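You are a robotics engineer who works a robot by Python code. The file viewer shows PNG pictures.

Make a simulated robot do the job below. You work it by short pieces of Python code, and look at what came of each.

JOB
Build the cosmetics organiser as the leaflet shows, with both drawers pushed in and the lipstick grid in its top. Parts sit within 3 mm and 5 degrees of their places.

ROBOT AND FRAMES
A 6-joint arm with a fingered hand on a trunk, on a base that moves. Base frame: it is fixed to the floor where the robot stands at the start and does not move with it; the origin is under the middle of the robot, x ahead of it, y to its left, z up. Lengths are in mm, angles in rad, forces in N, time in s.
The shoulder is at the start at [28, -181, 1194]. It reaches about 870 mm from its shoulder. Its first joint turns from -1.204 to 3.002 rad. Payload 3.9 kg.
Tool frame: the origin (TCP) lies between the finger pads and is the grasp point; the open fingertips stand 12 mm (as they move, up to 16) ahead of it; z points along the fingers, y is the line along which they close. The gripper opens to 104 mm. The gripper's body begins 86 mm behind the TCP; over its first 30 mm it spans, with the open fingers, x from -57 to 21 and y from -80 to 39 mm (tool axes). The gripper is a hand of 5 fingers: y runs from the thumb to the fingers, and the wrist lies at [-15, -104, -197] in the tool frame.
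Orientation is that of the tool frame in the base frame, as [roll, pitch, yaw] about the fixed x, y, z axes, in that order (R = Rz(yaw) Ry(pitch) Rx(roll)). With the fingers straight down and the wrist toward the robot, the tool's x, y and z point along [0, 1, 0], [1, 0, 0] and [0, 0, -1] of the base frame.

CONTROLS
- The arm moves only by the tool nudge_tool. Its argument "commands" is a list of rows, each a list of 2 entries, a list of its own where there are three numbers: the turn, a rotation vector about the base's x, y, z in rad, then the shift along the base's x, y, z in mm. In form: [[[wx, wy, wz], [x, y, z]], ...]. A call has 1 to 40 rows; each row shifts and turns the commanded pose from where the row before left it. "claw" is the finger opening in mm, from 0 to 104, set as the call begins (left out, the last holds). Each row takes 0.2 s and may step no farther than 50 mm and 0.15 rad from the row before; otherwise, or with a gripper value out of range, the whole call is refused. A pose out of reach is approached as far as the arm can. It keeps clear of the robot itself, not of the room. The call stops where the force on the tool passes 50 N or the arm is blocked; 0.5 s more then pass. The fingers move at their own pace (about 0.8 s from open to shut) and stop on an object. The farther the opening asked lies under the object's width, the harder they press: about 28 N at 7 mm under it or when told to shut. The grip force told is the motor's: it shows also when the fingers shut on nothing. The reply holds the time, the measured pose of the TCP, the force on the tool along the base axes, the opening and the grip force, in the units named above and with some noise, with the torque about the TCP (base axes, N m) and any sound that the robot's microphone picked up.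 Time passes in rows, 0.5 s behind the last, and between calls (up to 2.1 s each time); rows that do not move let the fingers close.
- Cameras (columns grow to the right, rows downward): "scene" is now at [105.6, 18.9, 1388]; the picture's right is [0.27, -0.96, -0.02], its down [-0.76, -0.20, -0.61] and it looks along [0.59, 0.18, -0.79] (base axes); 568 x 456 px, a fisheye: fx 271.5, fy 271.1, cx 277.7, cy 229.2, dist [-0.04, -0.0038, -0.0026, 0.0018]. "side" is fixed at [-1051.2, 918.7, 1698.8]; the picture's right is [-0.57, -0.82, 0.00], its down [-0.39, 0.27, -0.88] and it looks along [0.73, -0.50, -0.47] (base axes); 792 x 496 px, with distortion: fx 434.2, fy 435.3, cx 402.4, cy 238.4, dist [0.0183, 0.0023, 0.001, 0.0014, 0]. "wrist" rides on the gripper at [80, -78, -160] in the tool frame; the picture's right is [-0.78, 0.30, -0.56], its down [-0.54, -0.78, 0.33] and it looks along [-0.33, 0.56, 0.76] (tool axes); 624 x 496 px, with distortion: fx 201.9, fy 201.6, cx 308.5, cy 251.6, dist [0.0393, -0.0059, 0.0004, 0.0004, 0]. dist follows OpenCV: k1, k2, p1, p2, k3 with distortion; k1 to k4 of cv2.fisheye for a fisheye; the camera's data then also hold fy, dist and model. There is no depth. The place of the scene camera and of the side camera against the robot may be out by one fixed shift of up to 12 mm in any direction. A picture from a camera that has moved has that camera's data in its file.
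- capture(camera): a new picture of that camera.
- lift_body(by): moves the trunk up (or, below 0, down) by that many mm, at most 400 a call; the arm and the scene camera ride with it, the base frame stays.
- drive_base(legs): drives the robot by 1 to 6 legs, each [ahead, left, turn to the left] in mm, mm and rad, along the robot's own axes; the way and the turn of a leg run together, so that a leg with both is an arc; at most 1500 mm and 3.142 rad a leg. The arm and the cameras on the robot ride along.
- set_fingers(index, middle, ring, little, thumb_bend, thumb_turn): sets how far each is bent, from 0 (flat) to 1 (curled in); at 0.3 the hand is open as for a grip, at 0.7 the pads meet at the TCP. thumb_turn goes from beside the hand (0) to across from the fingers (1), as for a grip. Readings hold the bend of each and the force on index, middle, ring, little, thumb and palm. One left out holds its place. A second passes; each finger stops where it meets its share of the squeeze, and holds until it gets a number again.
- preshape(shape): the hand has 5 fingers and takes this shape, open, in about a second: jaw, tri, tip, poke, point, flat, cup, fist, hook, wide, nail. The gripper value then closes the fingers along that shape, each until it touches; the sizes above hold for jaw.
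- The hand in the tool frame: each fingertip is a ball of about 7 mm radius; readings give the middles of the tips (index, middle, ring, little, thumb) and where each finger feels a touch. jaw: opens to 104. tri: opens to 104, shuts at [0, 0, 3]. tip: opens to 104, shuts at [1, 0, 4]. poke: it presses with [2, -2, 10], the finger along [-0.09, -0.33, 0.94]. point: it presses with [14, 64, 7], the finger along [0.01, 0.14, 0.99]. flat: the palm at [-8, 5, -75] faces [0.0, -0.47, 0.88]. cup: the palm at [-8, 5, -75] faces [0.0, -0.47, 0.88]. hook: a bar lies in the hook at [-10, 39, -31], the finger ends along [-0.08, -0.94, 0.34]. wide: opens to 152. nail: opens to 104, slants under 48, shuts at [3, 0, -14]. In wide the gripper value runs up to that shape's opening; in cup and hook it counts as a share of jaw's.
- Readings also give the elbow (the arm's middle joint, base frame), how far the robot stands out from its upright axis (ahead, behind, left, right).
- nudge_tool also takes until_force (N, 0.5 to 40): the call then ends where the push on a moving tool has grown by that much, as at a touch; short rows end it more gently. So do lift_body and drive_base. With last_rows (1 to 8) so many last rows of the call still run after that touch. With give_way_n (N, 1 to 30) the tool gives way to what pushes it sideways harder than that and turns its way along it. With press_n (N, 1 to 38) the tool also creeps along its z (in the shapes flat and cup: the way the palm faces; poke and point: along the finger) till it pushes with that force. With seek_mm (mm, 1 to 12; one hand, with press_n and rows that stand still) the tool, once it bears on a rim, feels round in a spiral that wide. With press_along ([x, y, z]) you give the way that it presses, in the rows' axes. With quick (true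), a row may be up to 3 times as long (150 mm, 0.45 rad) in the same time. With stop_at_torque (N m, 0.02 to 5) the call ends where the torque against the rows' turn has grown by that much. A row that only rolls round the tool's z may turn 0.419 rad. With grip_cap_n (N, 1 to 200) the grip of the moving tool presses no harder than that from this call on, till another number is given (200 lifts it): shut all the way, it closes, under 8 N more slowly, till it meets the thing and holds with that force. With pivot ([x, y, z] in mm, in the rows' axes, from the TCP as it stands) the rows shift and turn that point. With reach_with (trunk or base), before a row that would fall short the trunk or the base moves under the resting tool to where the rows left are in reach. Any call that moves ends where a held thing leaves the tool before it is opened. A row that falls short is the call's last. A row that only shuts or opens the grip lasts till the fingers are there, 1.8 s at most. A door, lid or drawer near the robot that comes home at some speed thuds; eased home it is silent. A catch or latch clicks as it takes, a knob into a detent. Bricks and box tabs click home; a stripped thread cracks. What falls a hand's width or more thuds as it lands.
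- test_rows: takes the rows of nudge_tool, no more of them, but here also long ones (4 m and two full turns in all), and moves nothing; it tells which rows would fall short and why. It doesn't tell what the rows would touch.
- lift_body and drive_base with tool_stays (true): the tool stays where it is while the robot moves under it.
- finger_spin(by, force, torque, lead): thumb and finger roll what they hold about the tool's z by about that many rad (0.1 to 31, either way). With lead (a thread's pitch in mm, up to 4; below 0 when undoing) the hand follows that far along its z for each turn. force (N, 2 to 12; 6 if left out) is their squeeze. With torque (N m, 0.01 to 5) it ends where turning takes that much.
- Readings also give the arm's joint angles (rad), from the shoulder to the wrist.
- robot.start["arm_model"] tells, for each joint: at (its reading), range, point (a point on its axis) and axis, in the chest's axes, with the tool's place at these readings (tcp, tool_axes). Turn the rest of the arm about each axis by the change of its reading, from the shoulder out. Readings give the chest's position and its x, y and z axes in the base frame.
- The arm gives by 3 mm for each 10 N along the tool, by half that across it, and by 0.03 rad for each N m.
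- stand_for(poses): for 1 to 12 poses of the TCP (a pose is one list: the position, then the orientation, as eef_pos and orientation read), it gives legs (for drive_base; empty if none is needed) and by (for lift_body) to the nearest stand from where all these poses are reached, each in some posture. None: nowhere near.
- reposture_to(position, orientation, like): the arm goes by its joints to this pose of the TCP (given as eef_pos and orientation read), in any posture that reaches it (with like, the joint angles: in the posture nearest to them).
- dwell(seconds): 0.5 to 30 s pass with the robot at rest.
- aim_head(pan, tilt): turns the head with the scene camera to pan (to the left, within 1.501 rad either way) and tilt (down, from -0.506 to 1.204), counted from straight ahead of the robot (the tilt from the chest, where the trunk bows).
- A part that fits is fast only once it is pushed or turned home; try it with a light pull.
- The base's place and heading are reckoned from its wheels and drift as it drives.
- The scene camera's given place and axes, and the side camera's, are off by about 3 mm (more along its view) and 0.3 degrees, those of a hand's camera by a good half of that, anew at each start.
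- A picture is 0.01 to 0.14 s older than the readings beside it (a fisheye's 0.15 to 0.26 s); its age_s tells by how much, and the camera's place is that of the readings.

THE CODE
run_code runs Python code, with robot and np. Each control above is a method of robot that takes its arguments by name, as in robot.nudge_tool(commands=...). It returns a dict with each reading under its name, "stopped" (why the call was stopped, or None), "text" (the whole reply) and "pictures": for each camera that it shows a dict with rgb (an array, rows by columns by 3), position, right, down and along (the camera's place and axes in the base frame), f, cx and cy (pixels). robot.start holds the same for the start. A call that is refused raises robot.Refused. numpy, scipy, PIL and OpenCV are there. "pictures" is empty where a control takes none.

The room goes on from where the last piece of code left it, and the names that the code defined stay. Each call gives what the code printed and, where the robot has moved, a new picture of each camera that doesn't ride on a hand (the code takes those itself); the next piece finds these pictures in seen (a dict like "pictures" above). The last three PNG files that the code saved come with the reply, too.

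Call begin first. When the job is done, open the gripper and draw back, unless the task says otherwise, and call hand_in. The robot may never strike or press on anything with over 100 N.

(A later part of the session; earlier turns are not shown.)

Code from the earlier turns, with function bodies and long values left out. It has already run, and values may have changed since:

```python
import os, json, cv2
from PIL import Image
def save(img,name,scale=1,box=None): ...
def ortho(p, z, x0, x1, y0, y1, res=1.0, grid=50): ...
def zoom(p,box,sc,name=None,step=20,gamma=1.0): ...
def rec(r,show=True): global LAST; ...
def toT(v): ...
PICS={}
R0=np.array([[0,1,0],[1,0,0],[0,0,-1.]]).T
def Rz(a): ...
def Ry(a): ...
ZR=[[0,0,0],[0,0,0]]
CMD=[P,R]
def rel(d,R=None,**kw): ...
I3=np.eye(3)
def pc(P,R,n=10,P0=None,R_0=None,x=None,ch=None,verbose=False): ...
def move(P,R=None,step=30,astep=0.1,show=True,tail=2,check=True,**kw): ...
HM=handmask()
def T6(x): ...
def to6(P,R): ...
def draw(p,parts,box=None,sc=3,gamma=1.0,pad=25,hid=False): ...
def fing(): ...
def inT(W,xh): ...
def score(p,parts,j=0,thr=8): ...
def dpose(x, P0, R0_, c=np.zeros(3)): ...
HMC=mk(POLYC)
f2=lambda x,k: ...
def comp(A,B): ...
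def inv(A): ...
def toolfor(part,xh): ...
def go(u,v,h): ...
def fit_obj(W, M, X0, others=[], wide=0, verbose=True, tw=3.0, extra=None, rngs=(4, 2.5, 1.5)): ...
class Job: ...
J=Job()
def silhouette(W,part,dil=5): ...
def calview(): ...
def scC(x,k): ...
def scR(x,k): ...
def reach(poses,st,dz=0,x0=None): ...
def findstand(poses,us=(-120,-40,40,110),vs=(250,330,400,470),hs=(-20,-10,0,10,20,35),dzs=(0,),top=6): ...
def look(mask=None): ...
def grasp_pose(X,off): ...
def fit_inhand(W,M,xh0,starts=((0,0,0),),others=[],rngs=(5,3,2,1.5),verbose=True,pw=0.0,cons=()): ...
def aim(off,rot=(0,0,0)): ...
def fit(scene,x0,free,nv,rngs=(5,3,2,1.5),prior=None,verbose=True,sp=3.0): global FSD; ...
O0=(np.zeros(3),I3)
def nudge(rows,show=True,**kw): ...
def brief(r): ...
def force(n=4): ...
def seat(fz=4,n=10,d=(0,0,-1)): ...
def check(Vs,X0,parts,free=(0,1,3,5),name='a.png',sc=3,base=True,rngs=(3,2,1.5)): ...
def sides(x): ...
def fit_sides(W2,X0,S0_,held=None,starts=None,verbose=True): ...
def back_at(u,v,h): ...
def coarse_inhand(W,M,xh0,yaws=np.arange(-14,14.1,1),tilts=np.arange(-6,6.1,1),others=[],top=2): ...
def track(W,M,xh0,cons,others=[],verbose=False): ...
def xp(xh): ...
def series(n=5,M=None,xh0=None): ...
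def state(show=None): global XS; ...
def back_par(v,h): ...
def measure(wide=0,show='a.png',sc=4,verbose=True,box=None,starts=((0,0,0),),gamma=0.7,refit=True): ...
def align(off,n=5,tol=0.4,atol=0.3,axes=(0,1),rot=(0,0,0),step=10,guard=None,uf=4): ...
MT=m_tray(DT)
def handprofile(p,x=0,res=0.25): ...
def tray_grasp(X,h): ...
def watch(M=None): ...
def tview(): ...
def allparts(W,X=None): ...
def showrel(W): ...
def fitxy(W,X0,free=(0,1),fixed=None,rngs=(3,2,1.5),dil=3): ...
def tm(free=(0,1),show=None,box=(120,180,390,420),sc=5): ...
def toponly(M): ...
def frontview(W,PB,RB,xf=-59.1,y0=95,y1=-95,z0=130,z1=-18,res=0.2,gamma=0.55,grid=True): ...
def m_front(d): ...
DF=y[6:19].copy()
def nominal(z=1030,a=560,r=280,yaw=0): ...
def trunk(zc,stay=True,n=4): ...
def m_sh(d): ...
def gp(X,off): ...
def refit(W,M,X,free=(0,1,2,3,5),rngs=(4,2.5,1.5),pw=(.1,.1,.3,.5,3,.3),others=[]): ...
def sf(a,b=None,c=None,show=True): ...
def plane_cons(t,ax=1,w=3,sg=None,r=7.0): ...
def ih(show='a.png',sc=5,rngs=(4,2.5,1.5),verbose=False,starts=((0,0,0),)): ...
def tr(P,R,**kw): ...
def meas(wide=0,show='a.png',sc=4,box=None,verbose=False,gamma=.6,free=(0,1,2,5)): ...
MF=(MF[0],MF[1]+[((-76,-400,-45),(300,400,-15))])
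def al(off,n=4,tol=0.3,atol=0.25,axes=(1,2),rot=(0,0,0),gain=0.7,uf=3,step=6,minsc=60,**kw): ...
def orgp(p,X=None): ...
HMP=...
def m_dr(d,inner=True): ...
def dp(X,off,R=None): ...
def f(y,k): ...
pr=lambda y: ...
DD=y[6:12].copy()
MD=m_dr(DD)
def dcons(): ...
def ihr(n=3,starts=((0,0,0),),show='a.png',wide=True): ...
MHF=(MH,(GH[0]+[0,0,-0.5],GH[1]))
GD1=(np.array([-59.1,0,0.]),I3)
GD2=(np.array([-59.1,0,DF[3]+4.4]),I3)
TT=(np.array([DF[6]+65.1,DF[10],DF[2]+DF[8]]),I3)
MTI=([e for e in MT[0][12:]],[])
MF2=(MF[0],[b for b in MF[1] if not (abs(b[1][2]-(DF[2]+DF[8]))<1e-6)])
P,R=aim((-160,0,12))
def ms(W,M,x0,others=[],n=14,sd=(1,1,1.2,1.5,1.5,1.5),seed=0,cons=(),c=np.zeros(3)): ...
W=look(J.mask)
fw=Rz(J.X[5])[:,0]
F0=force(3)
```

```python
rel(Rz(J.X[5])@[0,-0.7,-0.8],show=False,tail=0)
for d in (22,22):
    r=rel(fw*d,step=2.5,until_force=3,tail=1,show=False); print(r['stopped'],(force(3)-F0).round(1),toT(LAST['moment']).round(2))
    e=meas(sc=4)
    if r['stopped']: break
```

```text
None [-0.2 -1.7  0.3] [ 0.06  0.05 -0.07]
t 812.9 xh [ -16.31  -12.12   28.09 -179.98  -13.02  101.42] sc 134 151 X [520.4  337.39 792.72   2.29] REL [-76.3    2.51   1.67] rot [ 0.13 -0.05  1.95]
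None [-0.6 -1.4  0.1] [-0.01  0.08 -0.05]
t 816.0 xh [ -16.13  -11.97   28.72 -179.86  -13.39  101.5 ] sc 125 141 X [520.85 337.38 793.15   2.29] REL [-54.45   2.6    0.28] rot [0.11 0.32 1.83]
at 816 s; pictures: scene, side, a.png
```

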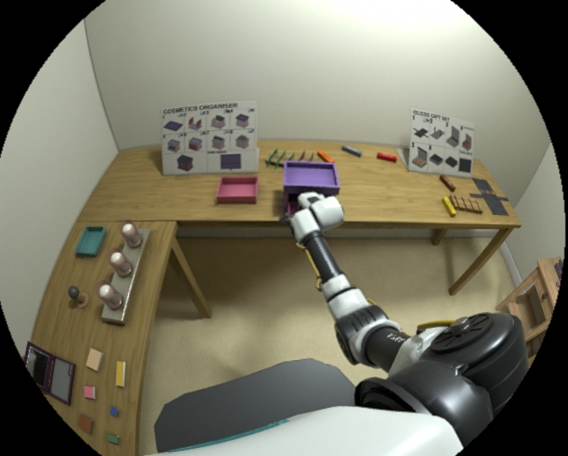

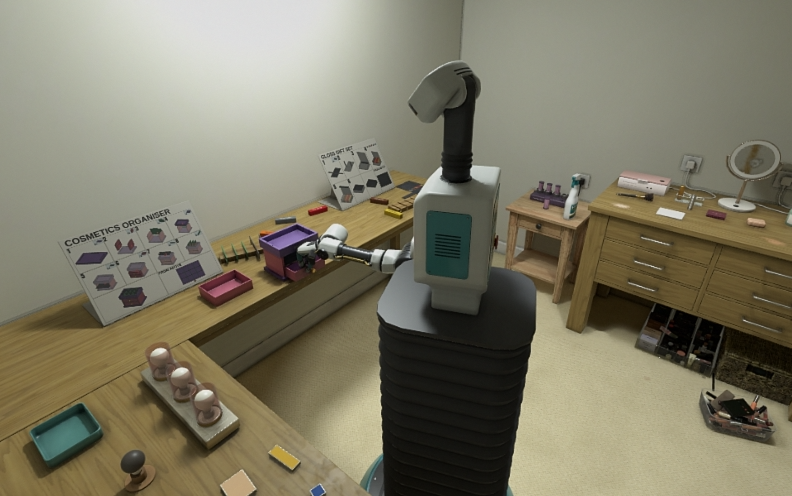

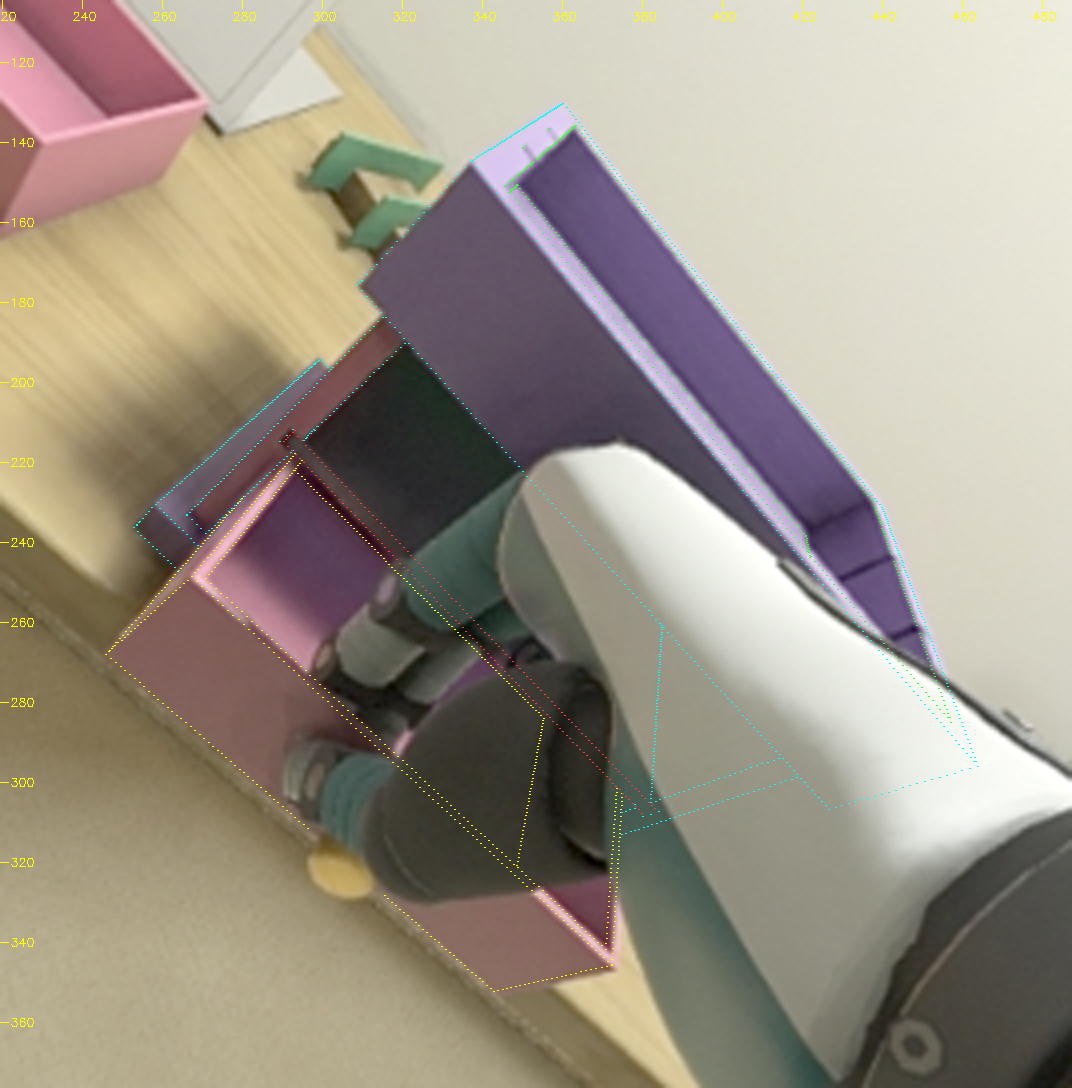

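```python
XS=J.X.copy()
nudge([ZR]*4,claw=20); fing()
r=rel(-fw*5+[0,0,32],step=4,until_force=3)
r=rel(-fw*45+[0,0,10],step=10,until_force=3)
rec(robot.preshape(shape='poke'),False)
RK=Rz(XS[5])@Ry(-50)@R0; T=np.array([2.5,0.3,2.8])
P=orgp((-165,0,21))-RK@T; print(P,pc(P,RK)); tr(P,RK)
move(P,RK,step=10,astep=0.08,until_force=4,tail=3); fing()
def dfit(W,offs,X0,wide=0):
    # carcass pose plus each drawer's x, y and yaw
    gs=[GD1,GD2][:len(offs)]
    def f(y,k): return W,[(*m,*comp(T6(y),o)) for m,o in J.fixed]+[(*MD,*comp(T6(y),dpose(np.r_[y[6+3*i:8+3*i],0,0,0,y[8+3*i]],*g,c=g[0]))) for i,g in enumerate(gs)]
    y0=np.r_[X0,np.ravel(offs)]
    y=fit(f,y0,range(len(y0)),1,rngs=(4,3,2,1.5),sp=2,prior=lambda y:np.r_[(y-y0)[:3]*0.2,y[3:5]*8,(y-y0)[5]*2,(y-y0)[6:]*0.1]); print(y,FSD[6:])
    Image.fromarray(draw(*f(y,0),sc=4,gamma=.65)).save('a.png'); return y
W=look(HMP); y=dfit(W,[(-54,-1,1.5)],XS)
```

```text
t 817.8 P [408.2 351.8 825.9] rpy [ -2.4 -12.8  15.9] F [ 0.3  0.3 -0.2] M [-0.    0.02 -0.03] gap 20.1 gf 0.1 stop 
tips [[6.0, 17.3, 3.5], [-11.1, 17.3, 4.0], [-27.9, 18.3, -0.4], [-42.7, 19.2, -12.3], [-0.3, -18.1, 2.5]] ff [0.1, 0.1, 0.0, 0.0, 0.0, 0.1] bend [0.62, 0.62, 0.62, 0.63, 0.62, 1.0]
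t 820.2 P [402.6 351.2 857.4] rpy [ -2.4 -12.8  15.9] F [-0.7  0.5 -0.6] M [-0.01  0.01 -0.03] gap 20.1 gf 0.0 stop 
t 822.8 P [359.2 348.7 868.1] rpy [ -2.4 -12.8  15.9] F [0.3 0.2 0.2] M [ 0.   -0.03 -0.01] gap 20.1 gf 0.0 stop 
[353.75 328.2  815.72] {'err': 0.18, 'mar': 0.54, 'sv': 32.12, 'ez': 964.66, 'x': array([ 0.02,  0.27,  1.13, -2.09, -0.47,  2.47]), 'elbow': array([-116.,  171.,  971.])}
every row is in reach
fingertips at the last pose, as now bent (base frame): [[252.0, 421.0, 819.0], [215.0, 396.0, 844.0], [213.0, 379.0, 845.0], [213.0, 364.0, 846.0], [215.0, 417.0, 842.0]]
t 828.0 P [353.7 329.3 817.1] rpy [  0.2 -50.2   2.3] F [-0.   0.2  0.1] M [-0.02 -0.05  0.01] gap 0.2 gf 0.2 stop 
tips [[2.1, -0.1, 2.2], [-9.5, -3.5, -46.7], [-25.1, -6.6, -55.3], [-38.0, -9.6, -62.0], [5.8, -3.4, -41.9]] ff [0.0, 0.0, 0.0, 0.1, 0.0, 0.0] bend [0.71, 0.93, 0.95, 0.96, 1.0, 1.0]
n 660 med 0.11 per [(389, 0.1), (104, 0.14), (167, 0.1)]
[521.14 338.34 791.77   0.11   0.1    2.51 -50.39  -0.87   1.72] [0.96 0.25 0.29]
at 828 s; pictures: scene, side, a.png
```

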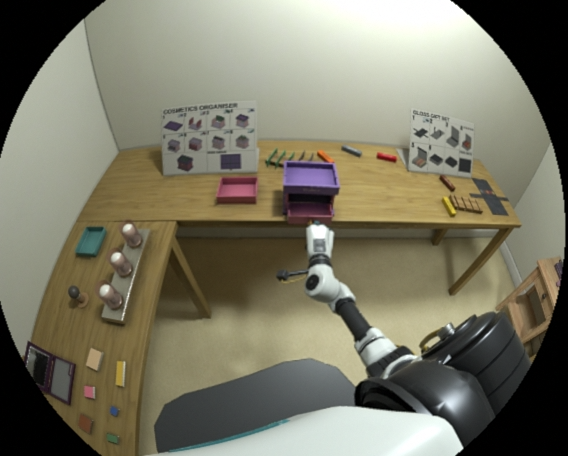

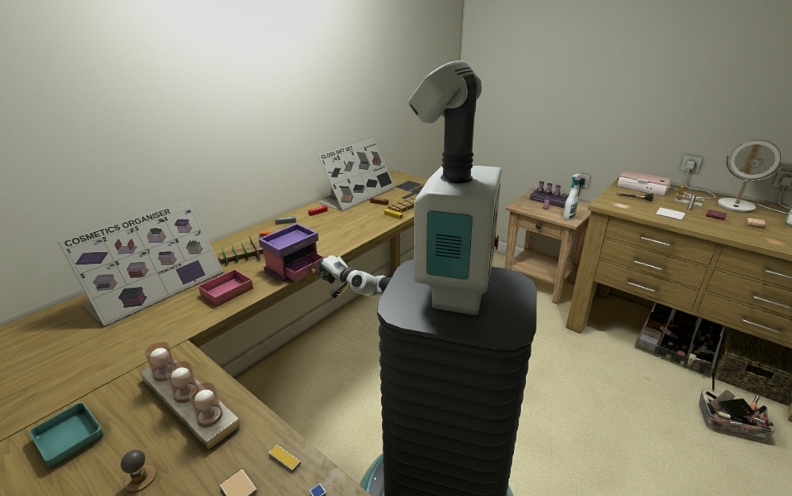

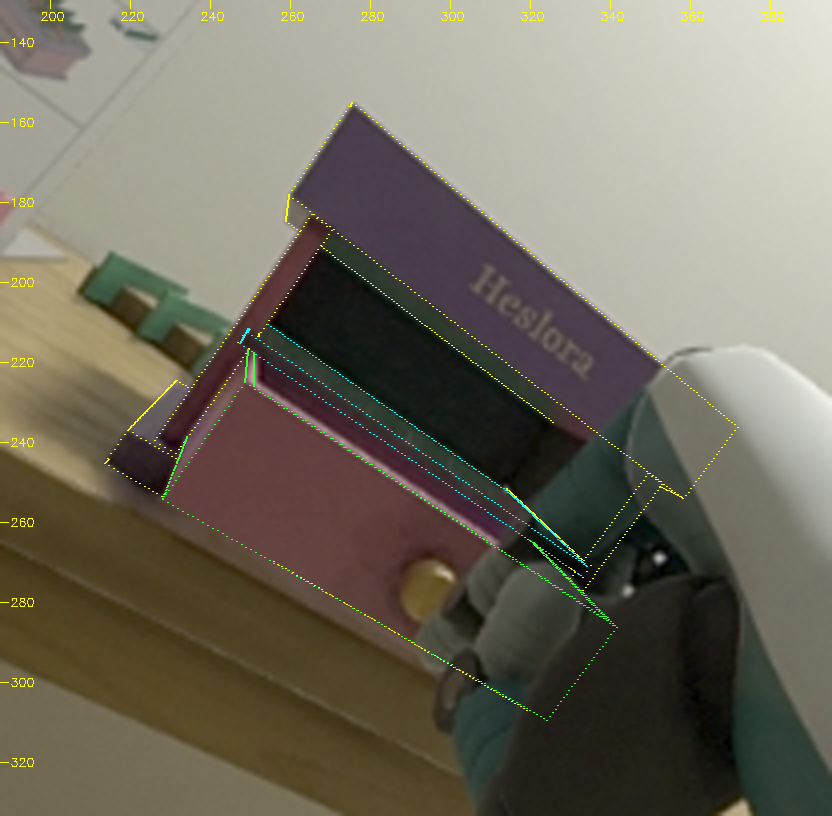

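```python
J.X=np.r_[y[:3],0,0,y[5]]; fw=Rz(J.X[5])[:,0]; T=np.array(LAST['fingertips'][0])
move(orgp((-143,-0.7,20))-RK@T,RK,step=6,until_force=3,show=False)
F0=force(3)
def tipx(): return Rz(-J.X[5])@(CMD[0]+CMD[1]@np.array(LAST['fingertips'][0])-J.X[:3])
r=rel(fw*52,step=2.5,until_force=3,tail=1,show=False); print(r['stopped'],(force(3)-F0).round(1),tipx(),LAST['finger forces'][0])
def pushhome(n=10,d=1.5,fmax=2.8):
    for i in range(n):
        r=rel(fw*d,step=0.75,until_force=4,tail=0,show=False); F=force(3)-F0; print(F.round(1),tipx(),LAST['finger forces'][0],r['extra'])
        if -F@fw>fmax+0.8 or LAST['finger forces'][0]>fmax: break
if not r['stopped']: pushhome()
rel(-fw*45,step=8,show=False,tail=3)
W=look(HMP); y=dfit(W,[(2,0,0)],J.X)
```

```text
None [ 0.7 -0.3 -1.1] [-89.99  -0.4   20.59] 0.1
[-0.1  0.5 -0.7] [-88.98   0.6   19.83] 0.0 []
[ 0.3  0.  -0.5] [-87.84   0.1   19.87] 0.4 []
[-0.9 -0.5 -1.1] [-85.28   0.3   19.11] 0.3 []
[ 0.5 -0.1 -1.1] [-83.78   0.3   19.11] 0.6 []
[-2.6  1.1 -0.4] [-82.17  -0.81  20.19] 2.3 []
[-3.1  1.  -1.2] [-81.55  -0.8   20.54] 3.6 []
n 743 med 0.16 per [(452, 0.13), (112, 0.28), (179, 0.28)]
[522.35 338.17 791.34   0.07   0.06   2.45   5.2   -0.12  -1.43] [0.77 0.22 0.29]
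at 848 s; pictures: scene, side, a.png
```

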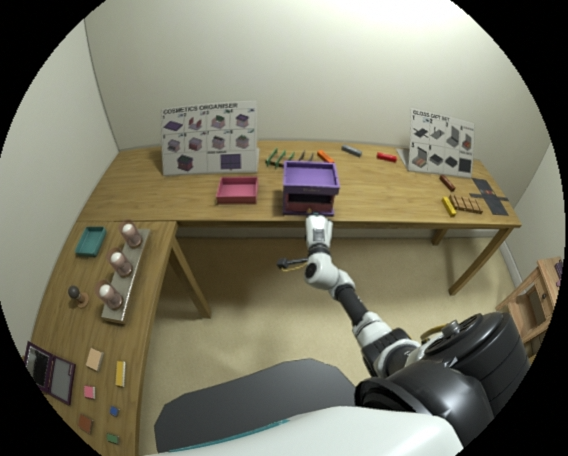

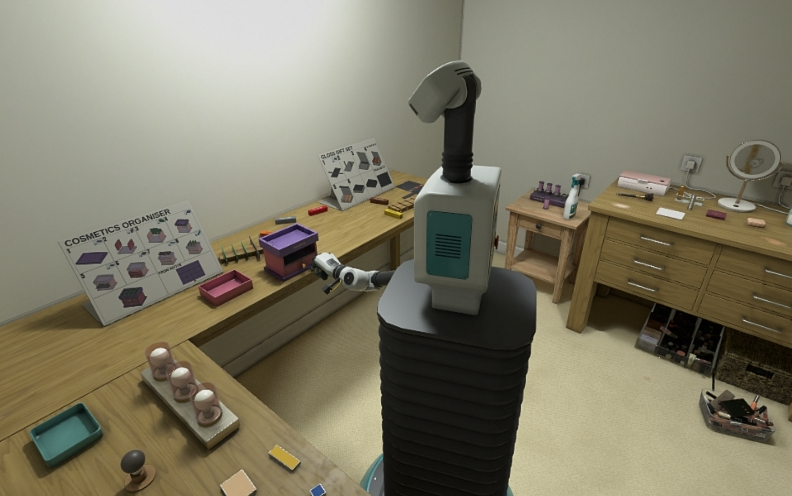

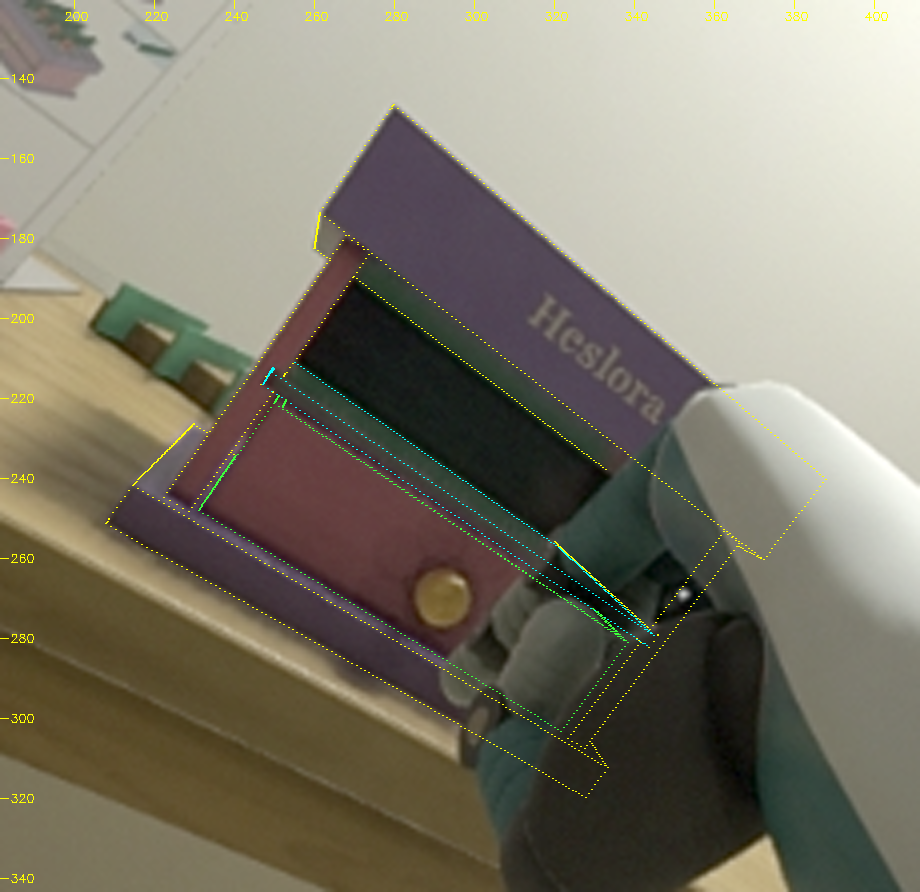

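```python
XS=np.r_[y[:3],0,0,y[5]]
move(orgp((-180,0,130)),Rz(10)@Ry(-25)@R0,step=20,show=False)
rec(robot.preshape(shape='jaw'),False); nudge([ZR]*3,claw=22,show=False)
move(*nominal(1020))
poses=[(np.array([545,590,808.]),Ry(-14)@R0),(np.array([500,630,808.]),Ry(-14)@R0),(np.array([560,565,808.]),Rz(95)@Ry(-14)@R0),(np.array([560,600,950.]),Rz(90)@R0),(np.array([510,630,1000.]),Rz(12)@Ry(-14)@R0)]
res=findstand(poses,us=(-140,-80,-20,40),vs=(330,400,460),hs=(30,40,50,60),top=10)
```

```text
t 855.1 P [ 342.   402.3 1023. ] rpy [ 0.2  0.1 27.2] F [ 0.5  0.1 -0.9] M [ 0.01 -0.01  0.01] gap 22.5 gf 0.1 stop 
(-20, 400, 60, 0, np.float64(0.37), 71, array([ 0.05,  0.13,  1.52, -0.69, -1.16,  1.23]), array([204., 336., 963.]))
(-80, 400, 60, 0, np.float64(0.47), 67, array([ 0.15,  0.24,  1.37, -0.59, -1.1 ,  1.24]), array([191., 345., 976.]))
(-80, 460, 50, 0, np.float64(0.41), 65, array([ 0.16,  0.15,  1.39, -0.61, -1.01,  1.09]), array([158., 380., 971.]))
(-80, 330, 60, 0, np.float64(0.42), 61, array([ 0.34,  0.14,  1.13, -0.71, -1.06,  1.27]), array([192., 346., 990.]))
(-20, 330, 60, 0, np.float64(0.3), 84, array([ 0.23,  0.03,  1.3 , -0.8 , -1.13,  1.26]), array([206., 334., 974.]))
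(-80, 400, 50, 0, np.float64(0.33), 60, array([ 0.3 ,  0.06,  1.21, -0.73, -0.99,  1.13]), array([163., 376., 982.]))
(-20, 460, 50, 0, np.float64(0.29), 87, array([ 0.03,  0.05,  1.55, -0.71, -1.05,  1.08]), array([166., 372., 960.]))
(-80, 460, 60, 0, np.float64(0.43), 50, array([-0.02,  0.36,  1.53, -0.48, -1.11,  1.27]), array([196., 340., 979.]))
(-80, 460, 40, 0, np.float64(0.24), 48, array([ 0.29, -0.03,  1.24, -0.73, -0.9 ,  0.98]), array([136., 413., 980.]))
(-80, 330, 50, 0, np.float64(0.25), 39, array([ 0.48, -0.03,  0.93, -0.87, -0.95,  1.25]), array([ 176.,  365., 1009.]))
at 855 s; pictures: scene, side
```

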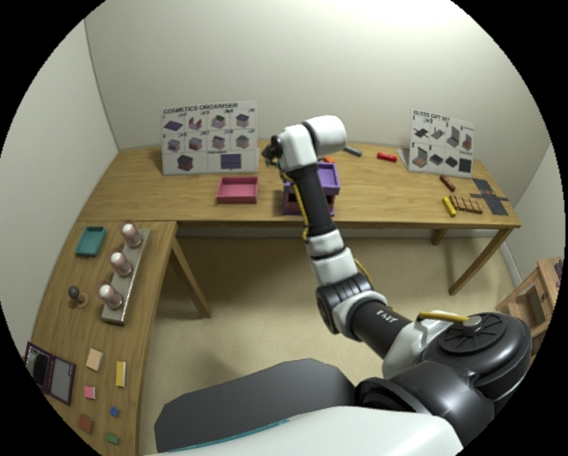

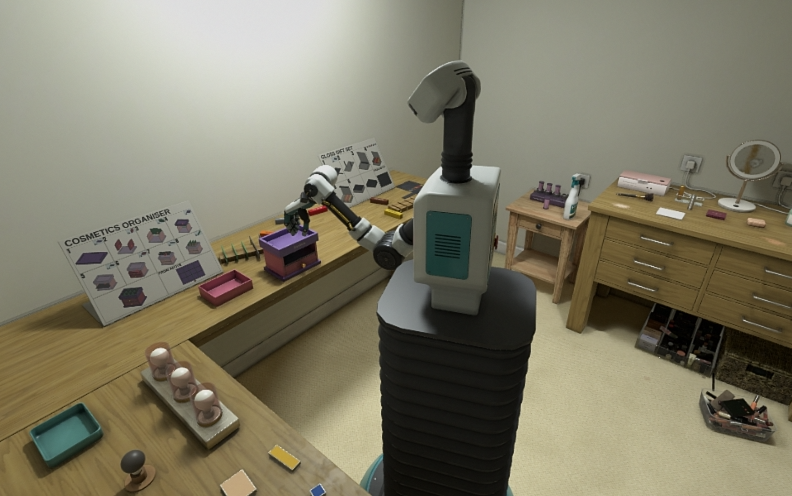

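```python
C=np.array([560,640,0.]); poses=[(np.array([545,590,808.]),Ry(-10)@R0)]
for a,l in ((-30,71),(60,55),(60,71),(-30,55)): poses.append((C+Rz(a)@[-l,0,815],Rz(a)@Ry(-12)@R0))
res=findstand(poses,us=(-80,-20,40),vs=(400,460),hs=(40,50,60,70),top=6)
go(-30,440,58)
move([550,600,1000],Rz(15)@R0,show=False); move([560,560,910],Rz(15)@R0,until_force=5,tail=3)
W=look(HM); PICS['dA']=W
save(np.hstack([zoom(W,(60,120,400,440),2.5,gamma=.8),cv2.resize(ortho(W,821,480,760,470,750,res=0.35),(800,800))]),'a.png')
```

```text
(-80, 400, 60, 0, np.float64(0.4), 86, array([ 0.17,  0.26,  1.38, -0.49, -1.15,  1.18]), array([200., 348., 979.]))
(-20, 460, 60, 0, np.float64(0.34), 70, array([-0.1 ,  0.27,  1.69, -0.49, -1.22,  1.22]), array([219., 332., 970.]))
(-80, 460, 60, 0, np.float64(0.46), 63, array([-0.  ,  0.38,  1.54, -0.38, -1.16,  1.22]), array([206., 342., 982.]))
(40, 400, 70, 0, np.float64(0.3), 62, array([-0.17,  0.2 ,  1.77, -0.6 , -1.36,  1.35]), array([269., 301., 966.]))
(-80, 460, 50, 0, np.float64(0.3), 94, array([ 0.18,  0.17,  1.4 , -0.51, -1.07,  1.03]), array([167., 383., 974.]))
(-20, 400, 60, 0, np.float64(0.29), 105, array([ 0.07,  0.15,  1.54, -0.59, -1.21,  1.18]), array([213., 338., 965.]))
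t 859.0 P [ 493.4  779.1 1022.9] rpy [ 0.1  0.2 59. ] F [ 0.1 -0.3 -0.3] M [ 0.01 -0.03  0.  ] gap 22.5 gf 0.0 stop 
base [-29.6 437.5  59.4]
t 867.7 P [556.7 561.4 910.1] rpy [-0.1 -0.3 15. ] F [ 0.  -0.6 -0.5] M [0.   0.01 0.  ] gap 22.5 gf 0.0 stop
at 868 s; pictures: scene, side, a.png
```

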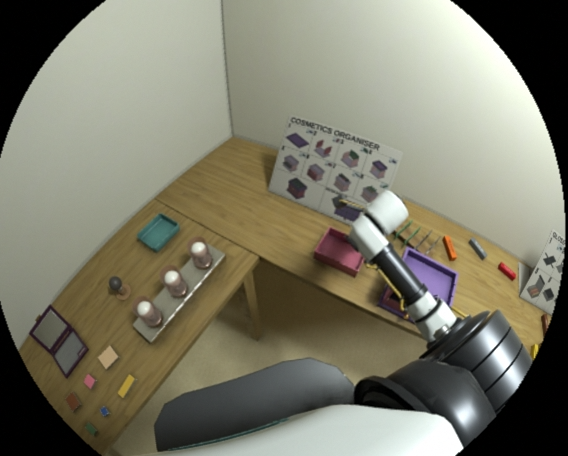

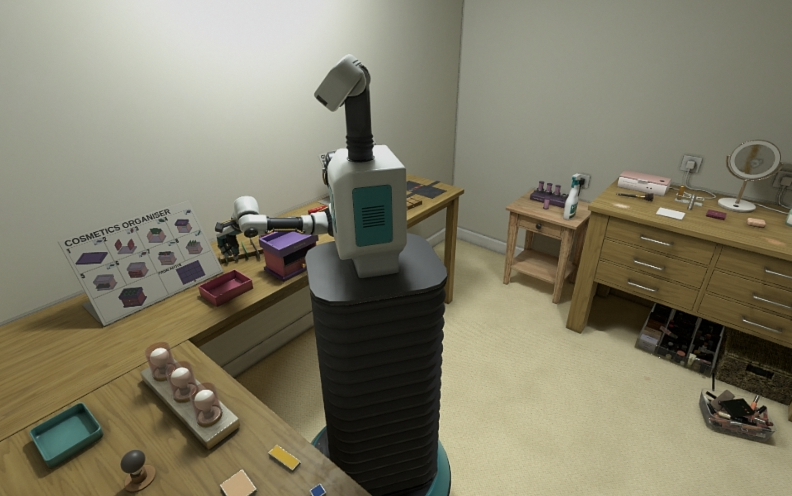

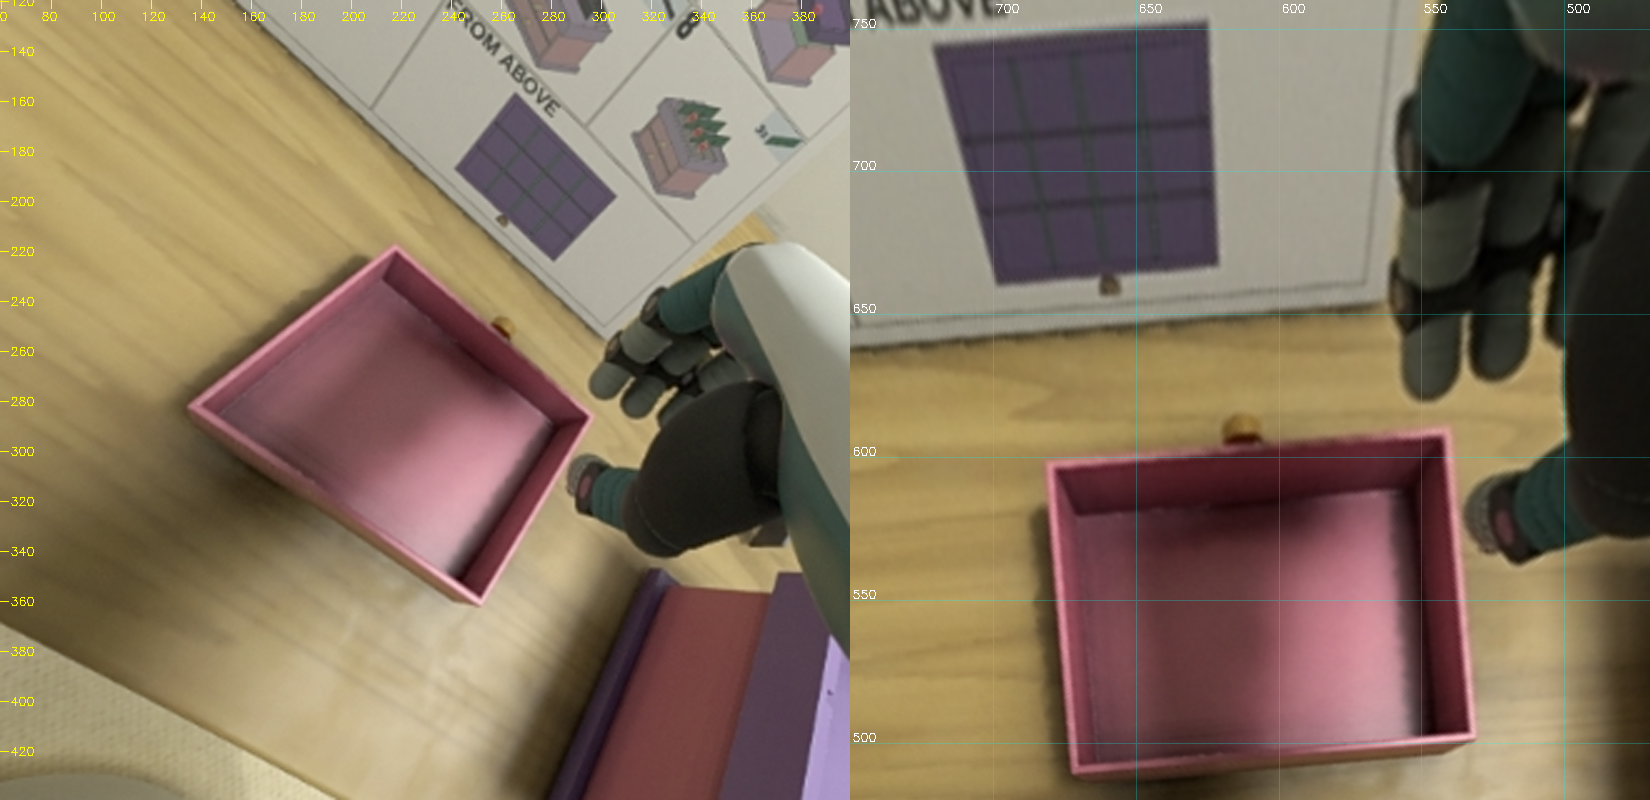

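```python
def fit_dr(W,X0,wide=6,show='a.png'):
    best=(-1,)
    Xc=fit_obj(W,MD,X0,wide=wide,tw=20,verbose=False) if wide else np.array(X0,float)
    rg=np.random.default_rng(1)
    for i in range(8):
        x0=Xc+np.r_[rg.normal(size=3)*1.5,0,0,rg.normal()*1.0]*(i>0); x0[3:5]=0
        x=fit(lambda x,k:(W,[(*MD,*T6(x))]),x0,[0,1,2,5],1,rngs=(3,2,1.5),verbose=False,sp=2); sc=score(W,[(*MD,*T6(x))])
        if sc>best[0]: best=(sc,x)
    print('drawer',best[1],'score',round(best[0])); J.sd=best[0]
    if show: Image.fromarray(draw(W,[(*MD,*T6(best[1]))],sc=3,gamma=.8,pad=40)).save(show)
    return best[1]
XD=fit_dr(W,np.array([604,610.5,781,0,0,185.]))
def wallgrip(XD,k,h=28,lat=0,pitch=-10,back=0):
    # k: 0 front wall, 1..3 the walls a quarter turn on; hand's y points into the drawer
    C=XD[:3]+Rz(XD[5])@[DD[0]/2,0,0]; a=XD[5]+90*k; l=(DD[0] if k%2==0 else DD[1])/2
    return C+Rz(a)@[-l+0.9-back,lat,h],Rz(a)@Ry(pitch)@R0
P,R=wallgrip(XD,2,65,lat=3); print(P,pc(P,R)); move(P,R,until_force=5,tail=3)
W=look(HM); X1=fit_dr(W,XD,wide=0)
if J.sd>130 and np.abs(X1-XD).max()<4:
    XD=(XD+X1)/2
    r=move(*wallgrip(XD,2,lat=3),step=5,until_force=3)
    if not r['stopped']:
        nudge([ZR]*6,claw=0); fing()
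        C=XD[:3]+Rz(XD[5])@[DD[0]/2,0,0]
        rel((0,0,16),step=4,show=False)
        P0_,R0_=CMD[0].copy(),CMD[1].copy(); C2=np.array([545,635,C[2]])
        for a in (25,50,68):
            Ca=C+(C2-C)*a/68; r=move(Ca+Rz(a)@(P0_-C),Rz(a)@R0_,step=10,astep=0.06,until_force=6,tail=0,show=False)
            if r['stopped']: print(r['stopped']); break
        brief(LAST)
        W=look(HMC); zoom(W,(0,0,624,496),2,'a.png',gamma=.8)
```

```text
drawer [604.66 610.79 782.32   0.     0.   184.79] score 335
[495.78 604.67 847.32] {'err': 0.0, 'mar': 0.53, 'sv': 81.66, 'ez': 960.86, 'x': array([-0.05,  0.12,  1.81, -0.56, -1.29,  1.02]), 'elbow': array([171., 344., 961.])}
t 872.5 P [495.2 605.6 848.7] rpy [-0.1 -9.6  4.8] F [ 0.3 -0.8  0.2] M [-0.05  0.01  0.01] gap 22.5 gf 0.0 stop 
drawer [602.9  608.51 778.62   0.     0.   184.73] score 162
t 874.7 P [493.6 604.8 808.8] rpy [  0.3 -10.    4.8] F [ 0.4 -0.1  0.8] M [-0.02  0.01  0.03] gap 22.5 gf 0.1 stop 
t 876.9 P [493.5 604.6 808.6] rpy [  0.2 -10.    4.7] F [ 0.9 -0.1 -0.6] M [ 0.    0.01 -0.04] gap 1.1 gf 27.7 stop 
tips [[7.1, 7.4, 3.8], [-11.0, 5.6, 3.6], [-26.8, 1.7, -1.4], [-42.7, 5.2, -13.0], [2.1, -5.0, 2.2]] ff [18.1, 5.1, 2.2, 0.0, 25.4, 0.0] bend [0.69, 0.71, 0.71, 0.71, 0.71, 1.0]
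t 885.0 P [525.1 584.8 824.8] rpy [  0.5 -10.1  72.3] F [ 0.5  0.3 -2. ] M [-0.03  0.03  0.  ] gap 0.0 gf 28.1 stop
at 885 s; pictures: scene, side, a.png
```

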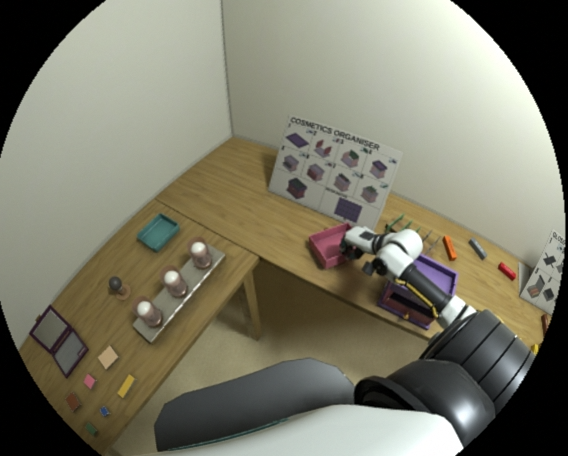

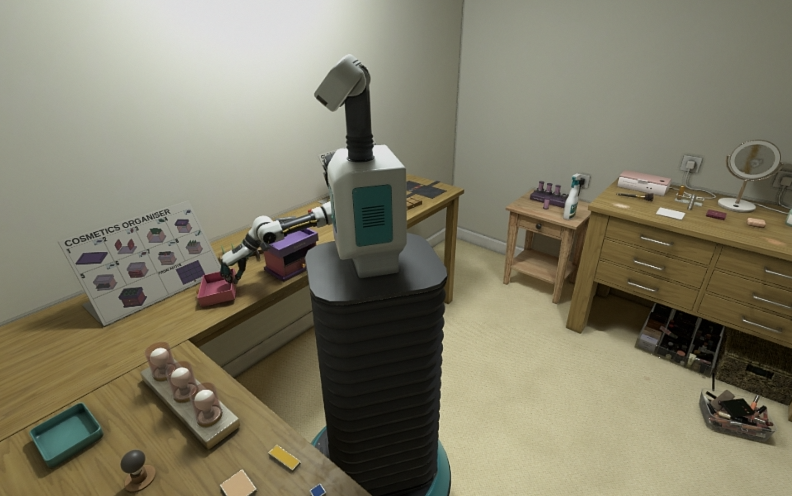

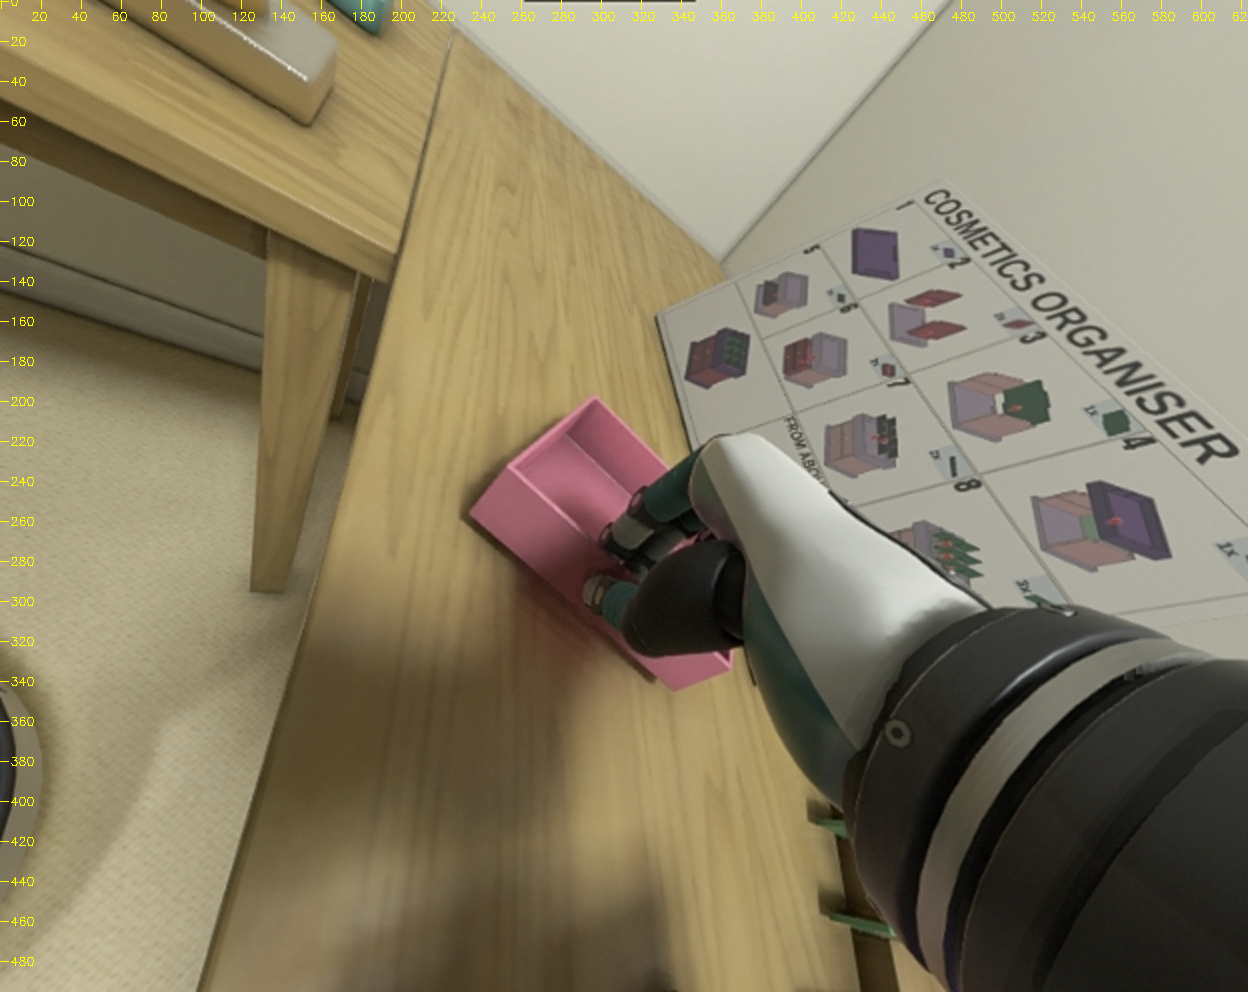

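```python
def putdown(dz=16):
    r=rel((0,0,-dz),step=2,until_force=3); nudge([ZR]*4,claw=22,show=False)
    P,R=CMD[0].copy(),CMD[1].copy(); rel((0,0,45),step=6,until_force=4,show=False); return P,R
P,R=putdown()
yaw=XD[5]+68-12; Cn=P+Rz(yaw-180)@[54,-3,0]; XD=np.r_[(Cn-Rz(yaw)@[55,0,0])[:2],780.5,0,0,yaw]; print(XD)
rel((0,0,20),show=False)
P,R=wallgrip(XD,1,95,lat=-30,back=-20,pitch=0); print(pc(P,R)); move(P,R,until_force=5,tail=3,astep=0.12)
W=look(HM); XD=fit_dr(W,XD,wide=10)
```

```text
t 887.2 P [522.8 584.6 807.9] rpy [  0.6 -10.3  72.2] F [-0.3 -0.1 -0.1] M [0.   0.04 0.  ] gap 0.0 gf 28.1 stop 
[581.97 677.91 780.5    0.     0.   240.76]
{'err': 0.17, 'mar': 0.22, 'sv': 69.28, 'ez': 967.18, 'x': array([ 0.27,  0.06,  1.59, -0.6 , -1.78,  1.38]), 'elbow': array([208., 444., 979.])}
t 896.2 P [495.1 629.3 875.9] rpy [ -0.   -0.3 -29.1] F [-0.3 -0.1 -0.8] M [-0.01  0.    0.  ] gap 22.9 gf 0.1 stop 
drawer [579.19 684.45 781.7    0.     0.   242.5 ] score 242
at 896 s; pictures: scene, side, a.png
```

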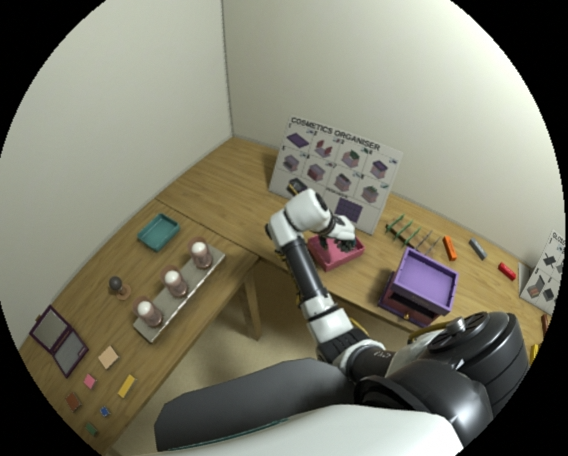

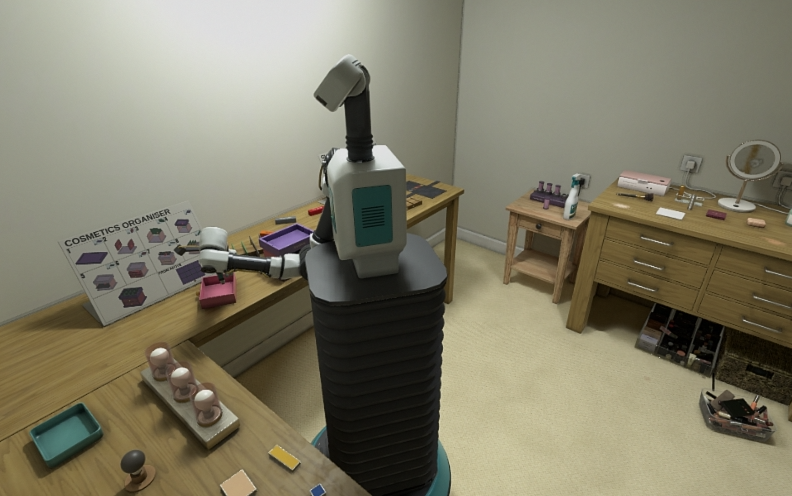

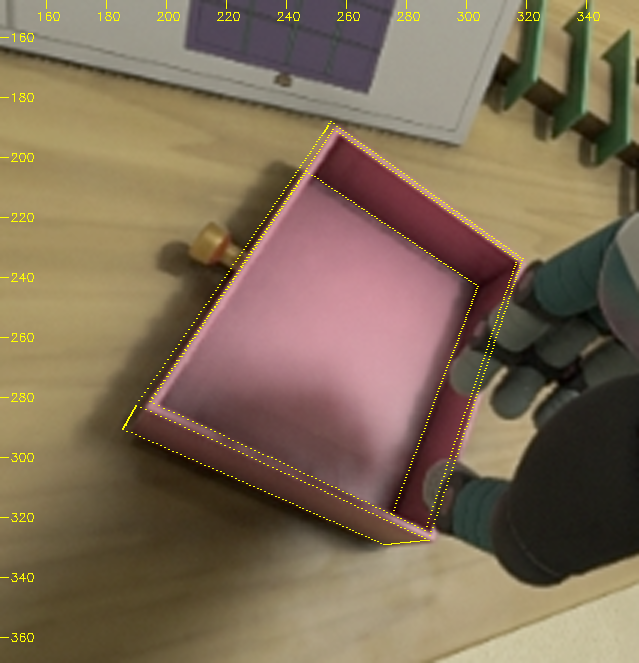

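```python
XD[:3]+=Rz(XD[5])@[2.3,0,0]
P,R=wallgrip(XD,1,65,lat=5,pitch=-12); print(P,pc(P,R)); move(P,R,until_force=5,tail=3)
W=look(HM); X1=fit_dr(W,XD,wide=0)
if J.sd>120 and np.abs(X1-XD).max()<4:
    XD=(XD+X1)/2
    r=move(*wallgrip(XD,1,lat=5,pitch=-12),step=5,until_force=3)
    if not r['stopped']:
        nudge([ZR]*6,claw=0); fing()
        C=XD[:3]+Rz(XD[5])@[DD[0]/2,0,0]
        rel((0,0,18),step=4,show=False)
        P0_,R0_=CMD[0].copy(),CMD[1].copy(); C2=np.array([545,660,C[2]])
        for a in (25,50,75,98):
            Ca=C+(C2-C)*a/98; r=move(Ca+Rz(a)@(P0_-C),Rz(a)@R0_,step=10,astep=0.06,until_force=6,tail=0,show=False)
            if r['stopped']: print(r['stopped']); break
        brief(LAST)
        W=look(HMC); zoom(W,(0,0,624,496),2,'a.png',gamma=.8)
```

```text
[492.84 670.49 846.7 ] {'err': 0.18, 'mar': 0.25, 'sv': 129.78, 'ez': 978.21, 'x': array([ 0.32, -0.07,  1.32, -0.92, -1.58,  1.5 ]), 'elbow': array([176., 480., 984.])}
t 899.2 P [490.2 671.3 847.3] rpy [ -0.1 -11.7 -27.4] F [ 0.1 -0.6  0.4] M [0.01 0.02 0.  ] gap 22.9 gf 0.1 stop 
drawer [579.15 683.47 780.66   0.     0.   242.54] score 215
t 901.5 P [490.1 670.7 808.6] rpy [  0.1 -12.2 -28. ] F [-0.4 -0.2 -0.6] M [ 0.    0.   -0.02] gap 22.9 gf 0.2 stop 
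t 903.6 P [490.3 671.  808.5] rpy [  0.1 -12.2 -28. ] F [ 0.4  0.6 -0.9] M [ 0.03 -0.05  0.01] gap 0.2 gf 28.0 stop 
tips [[5.8, 6.8, 4.9], [-10.9, 4.5, 2.7], [-26.6, 4.2, 0.6], [-42.2, 7.2, -12.8], [1.1, -5.4, 1.6]] ff [16.3, 5.0, 2.9, 0.1, 24.2, 0.0] bend [0.69, 0.71, 0.71, 0.71, 0.7, 1.0]
   !! ["out of reach, approached as far as the arm can: row 2 (row 2: the arm would meet the robot's body; short by 3.0 mm and 0.052 rad)"]
short
t 907.8 P [479.9 648.4 826.5] rpy [ -0.1 -12.2  -2.4] F [ 0.6  0.6 -1.2] M [0.01 0.1  0.03] gap 0.2 gf 27.8 stop short
at 908 s; pictures: scene, side, a.png
```

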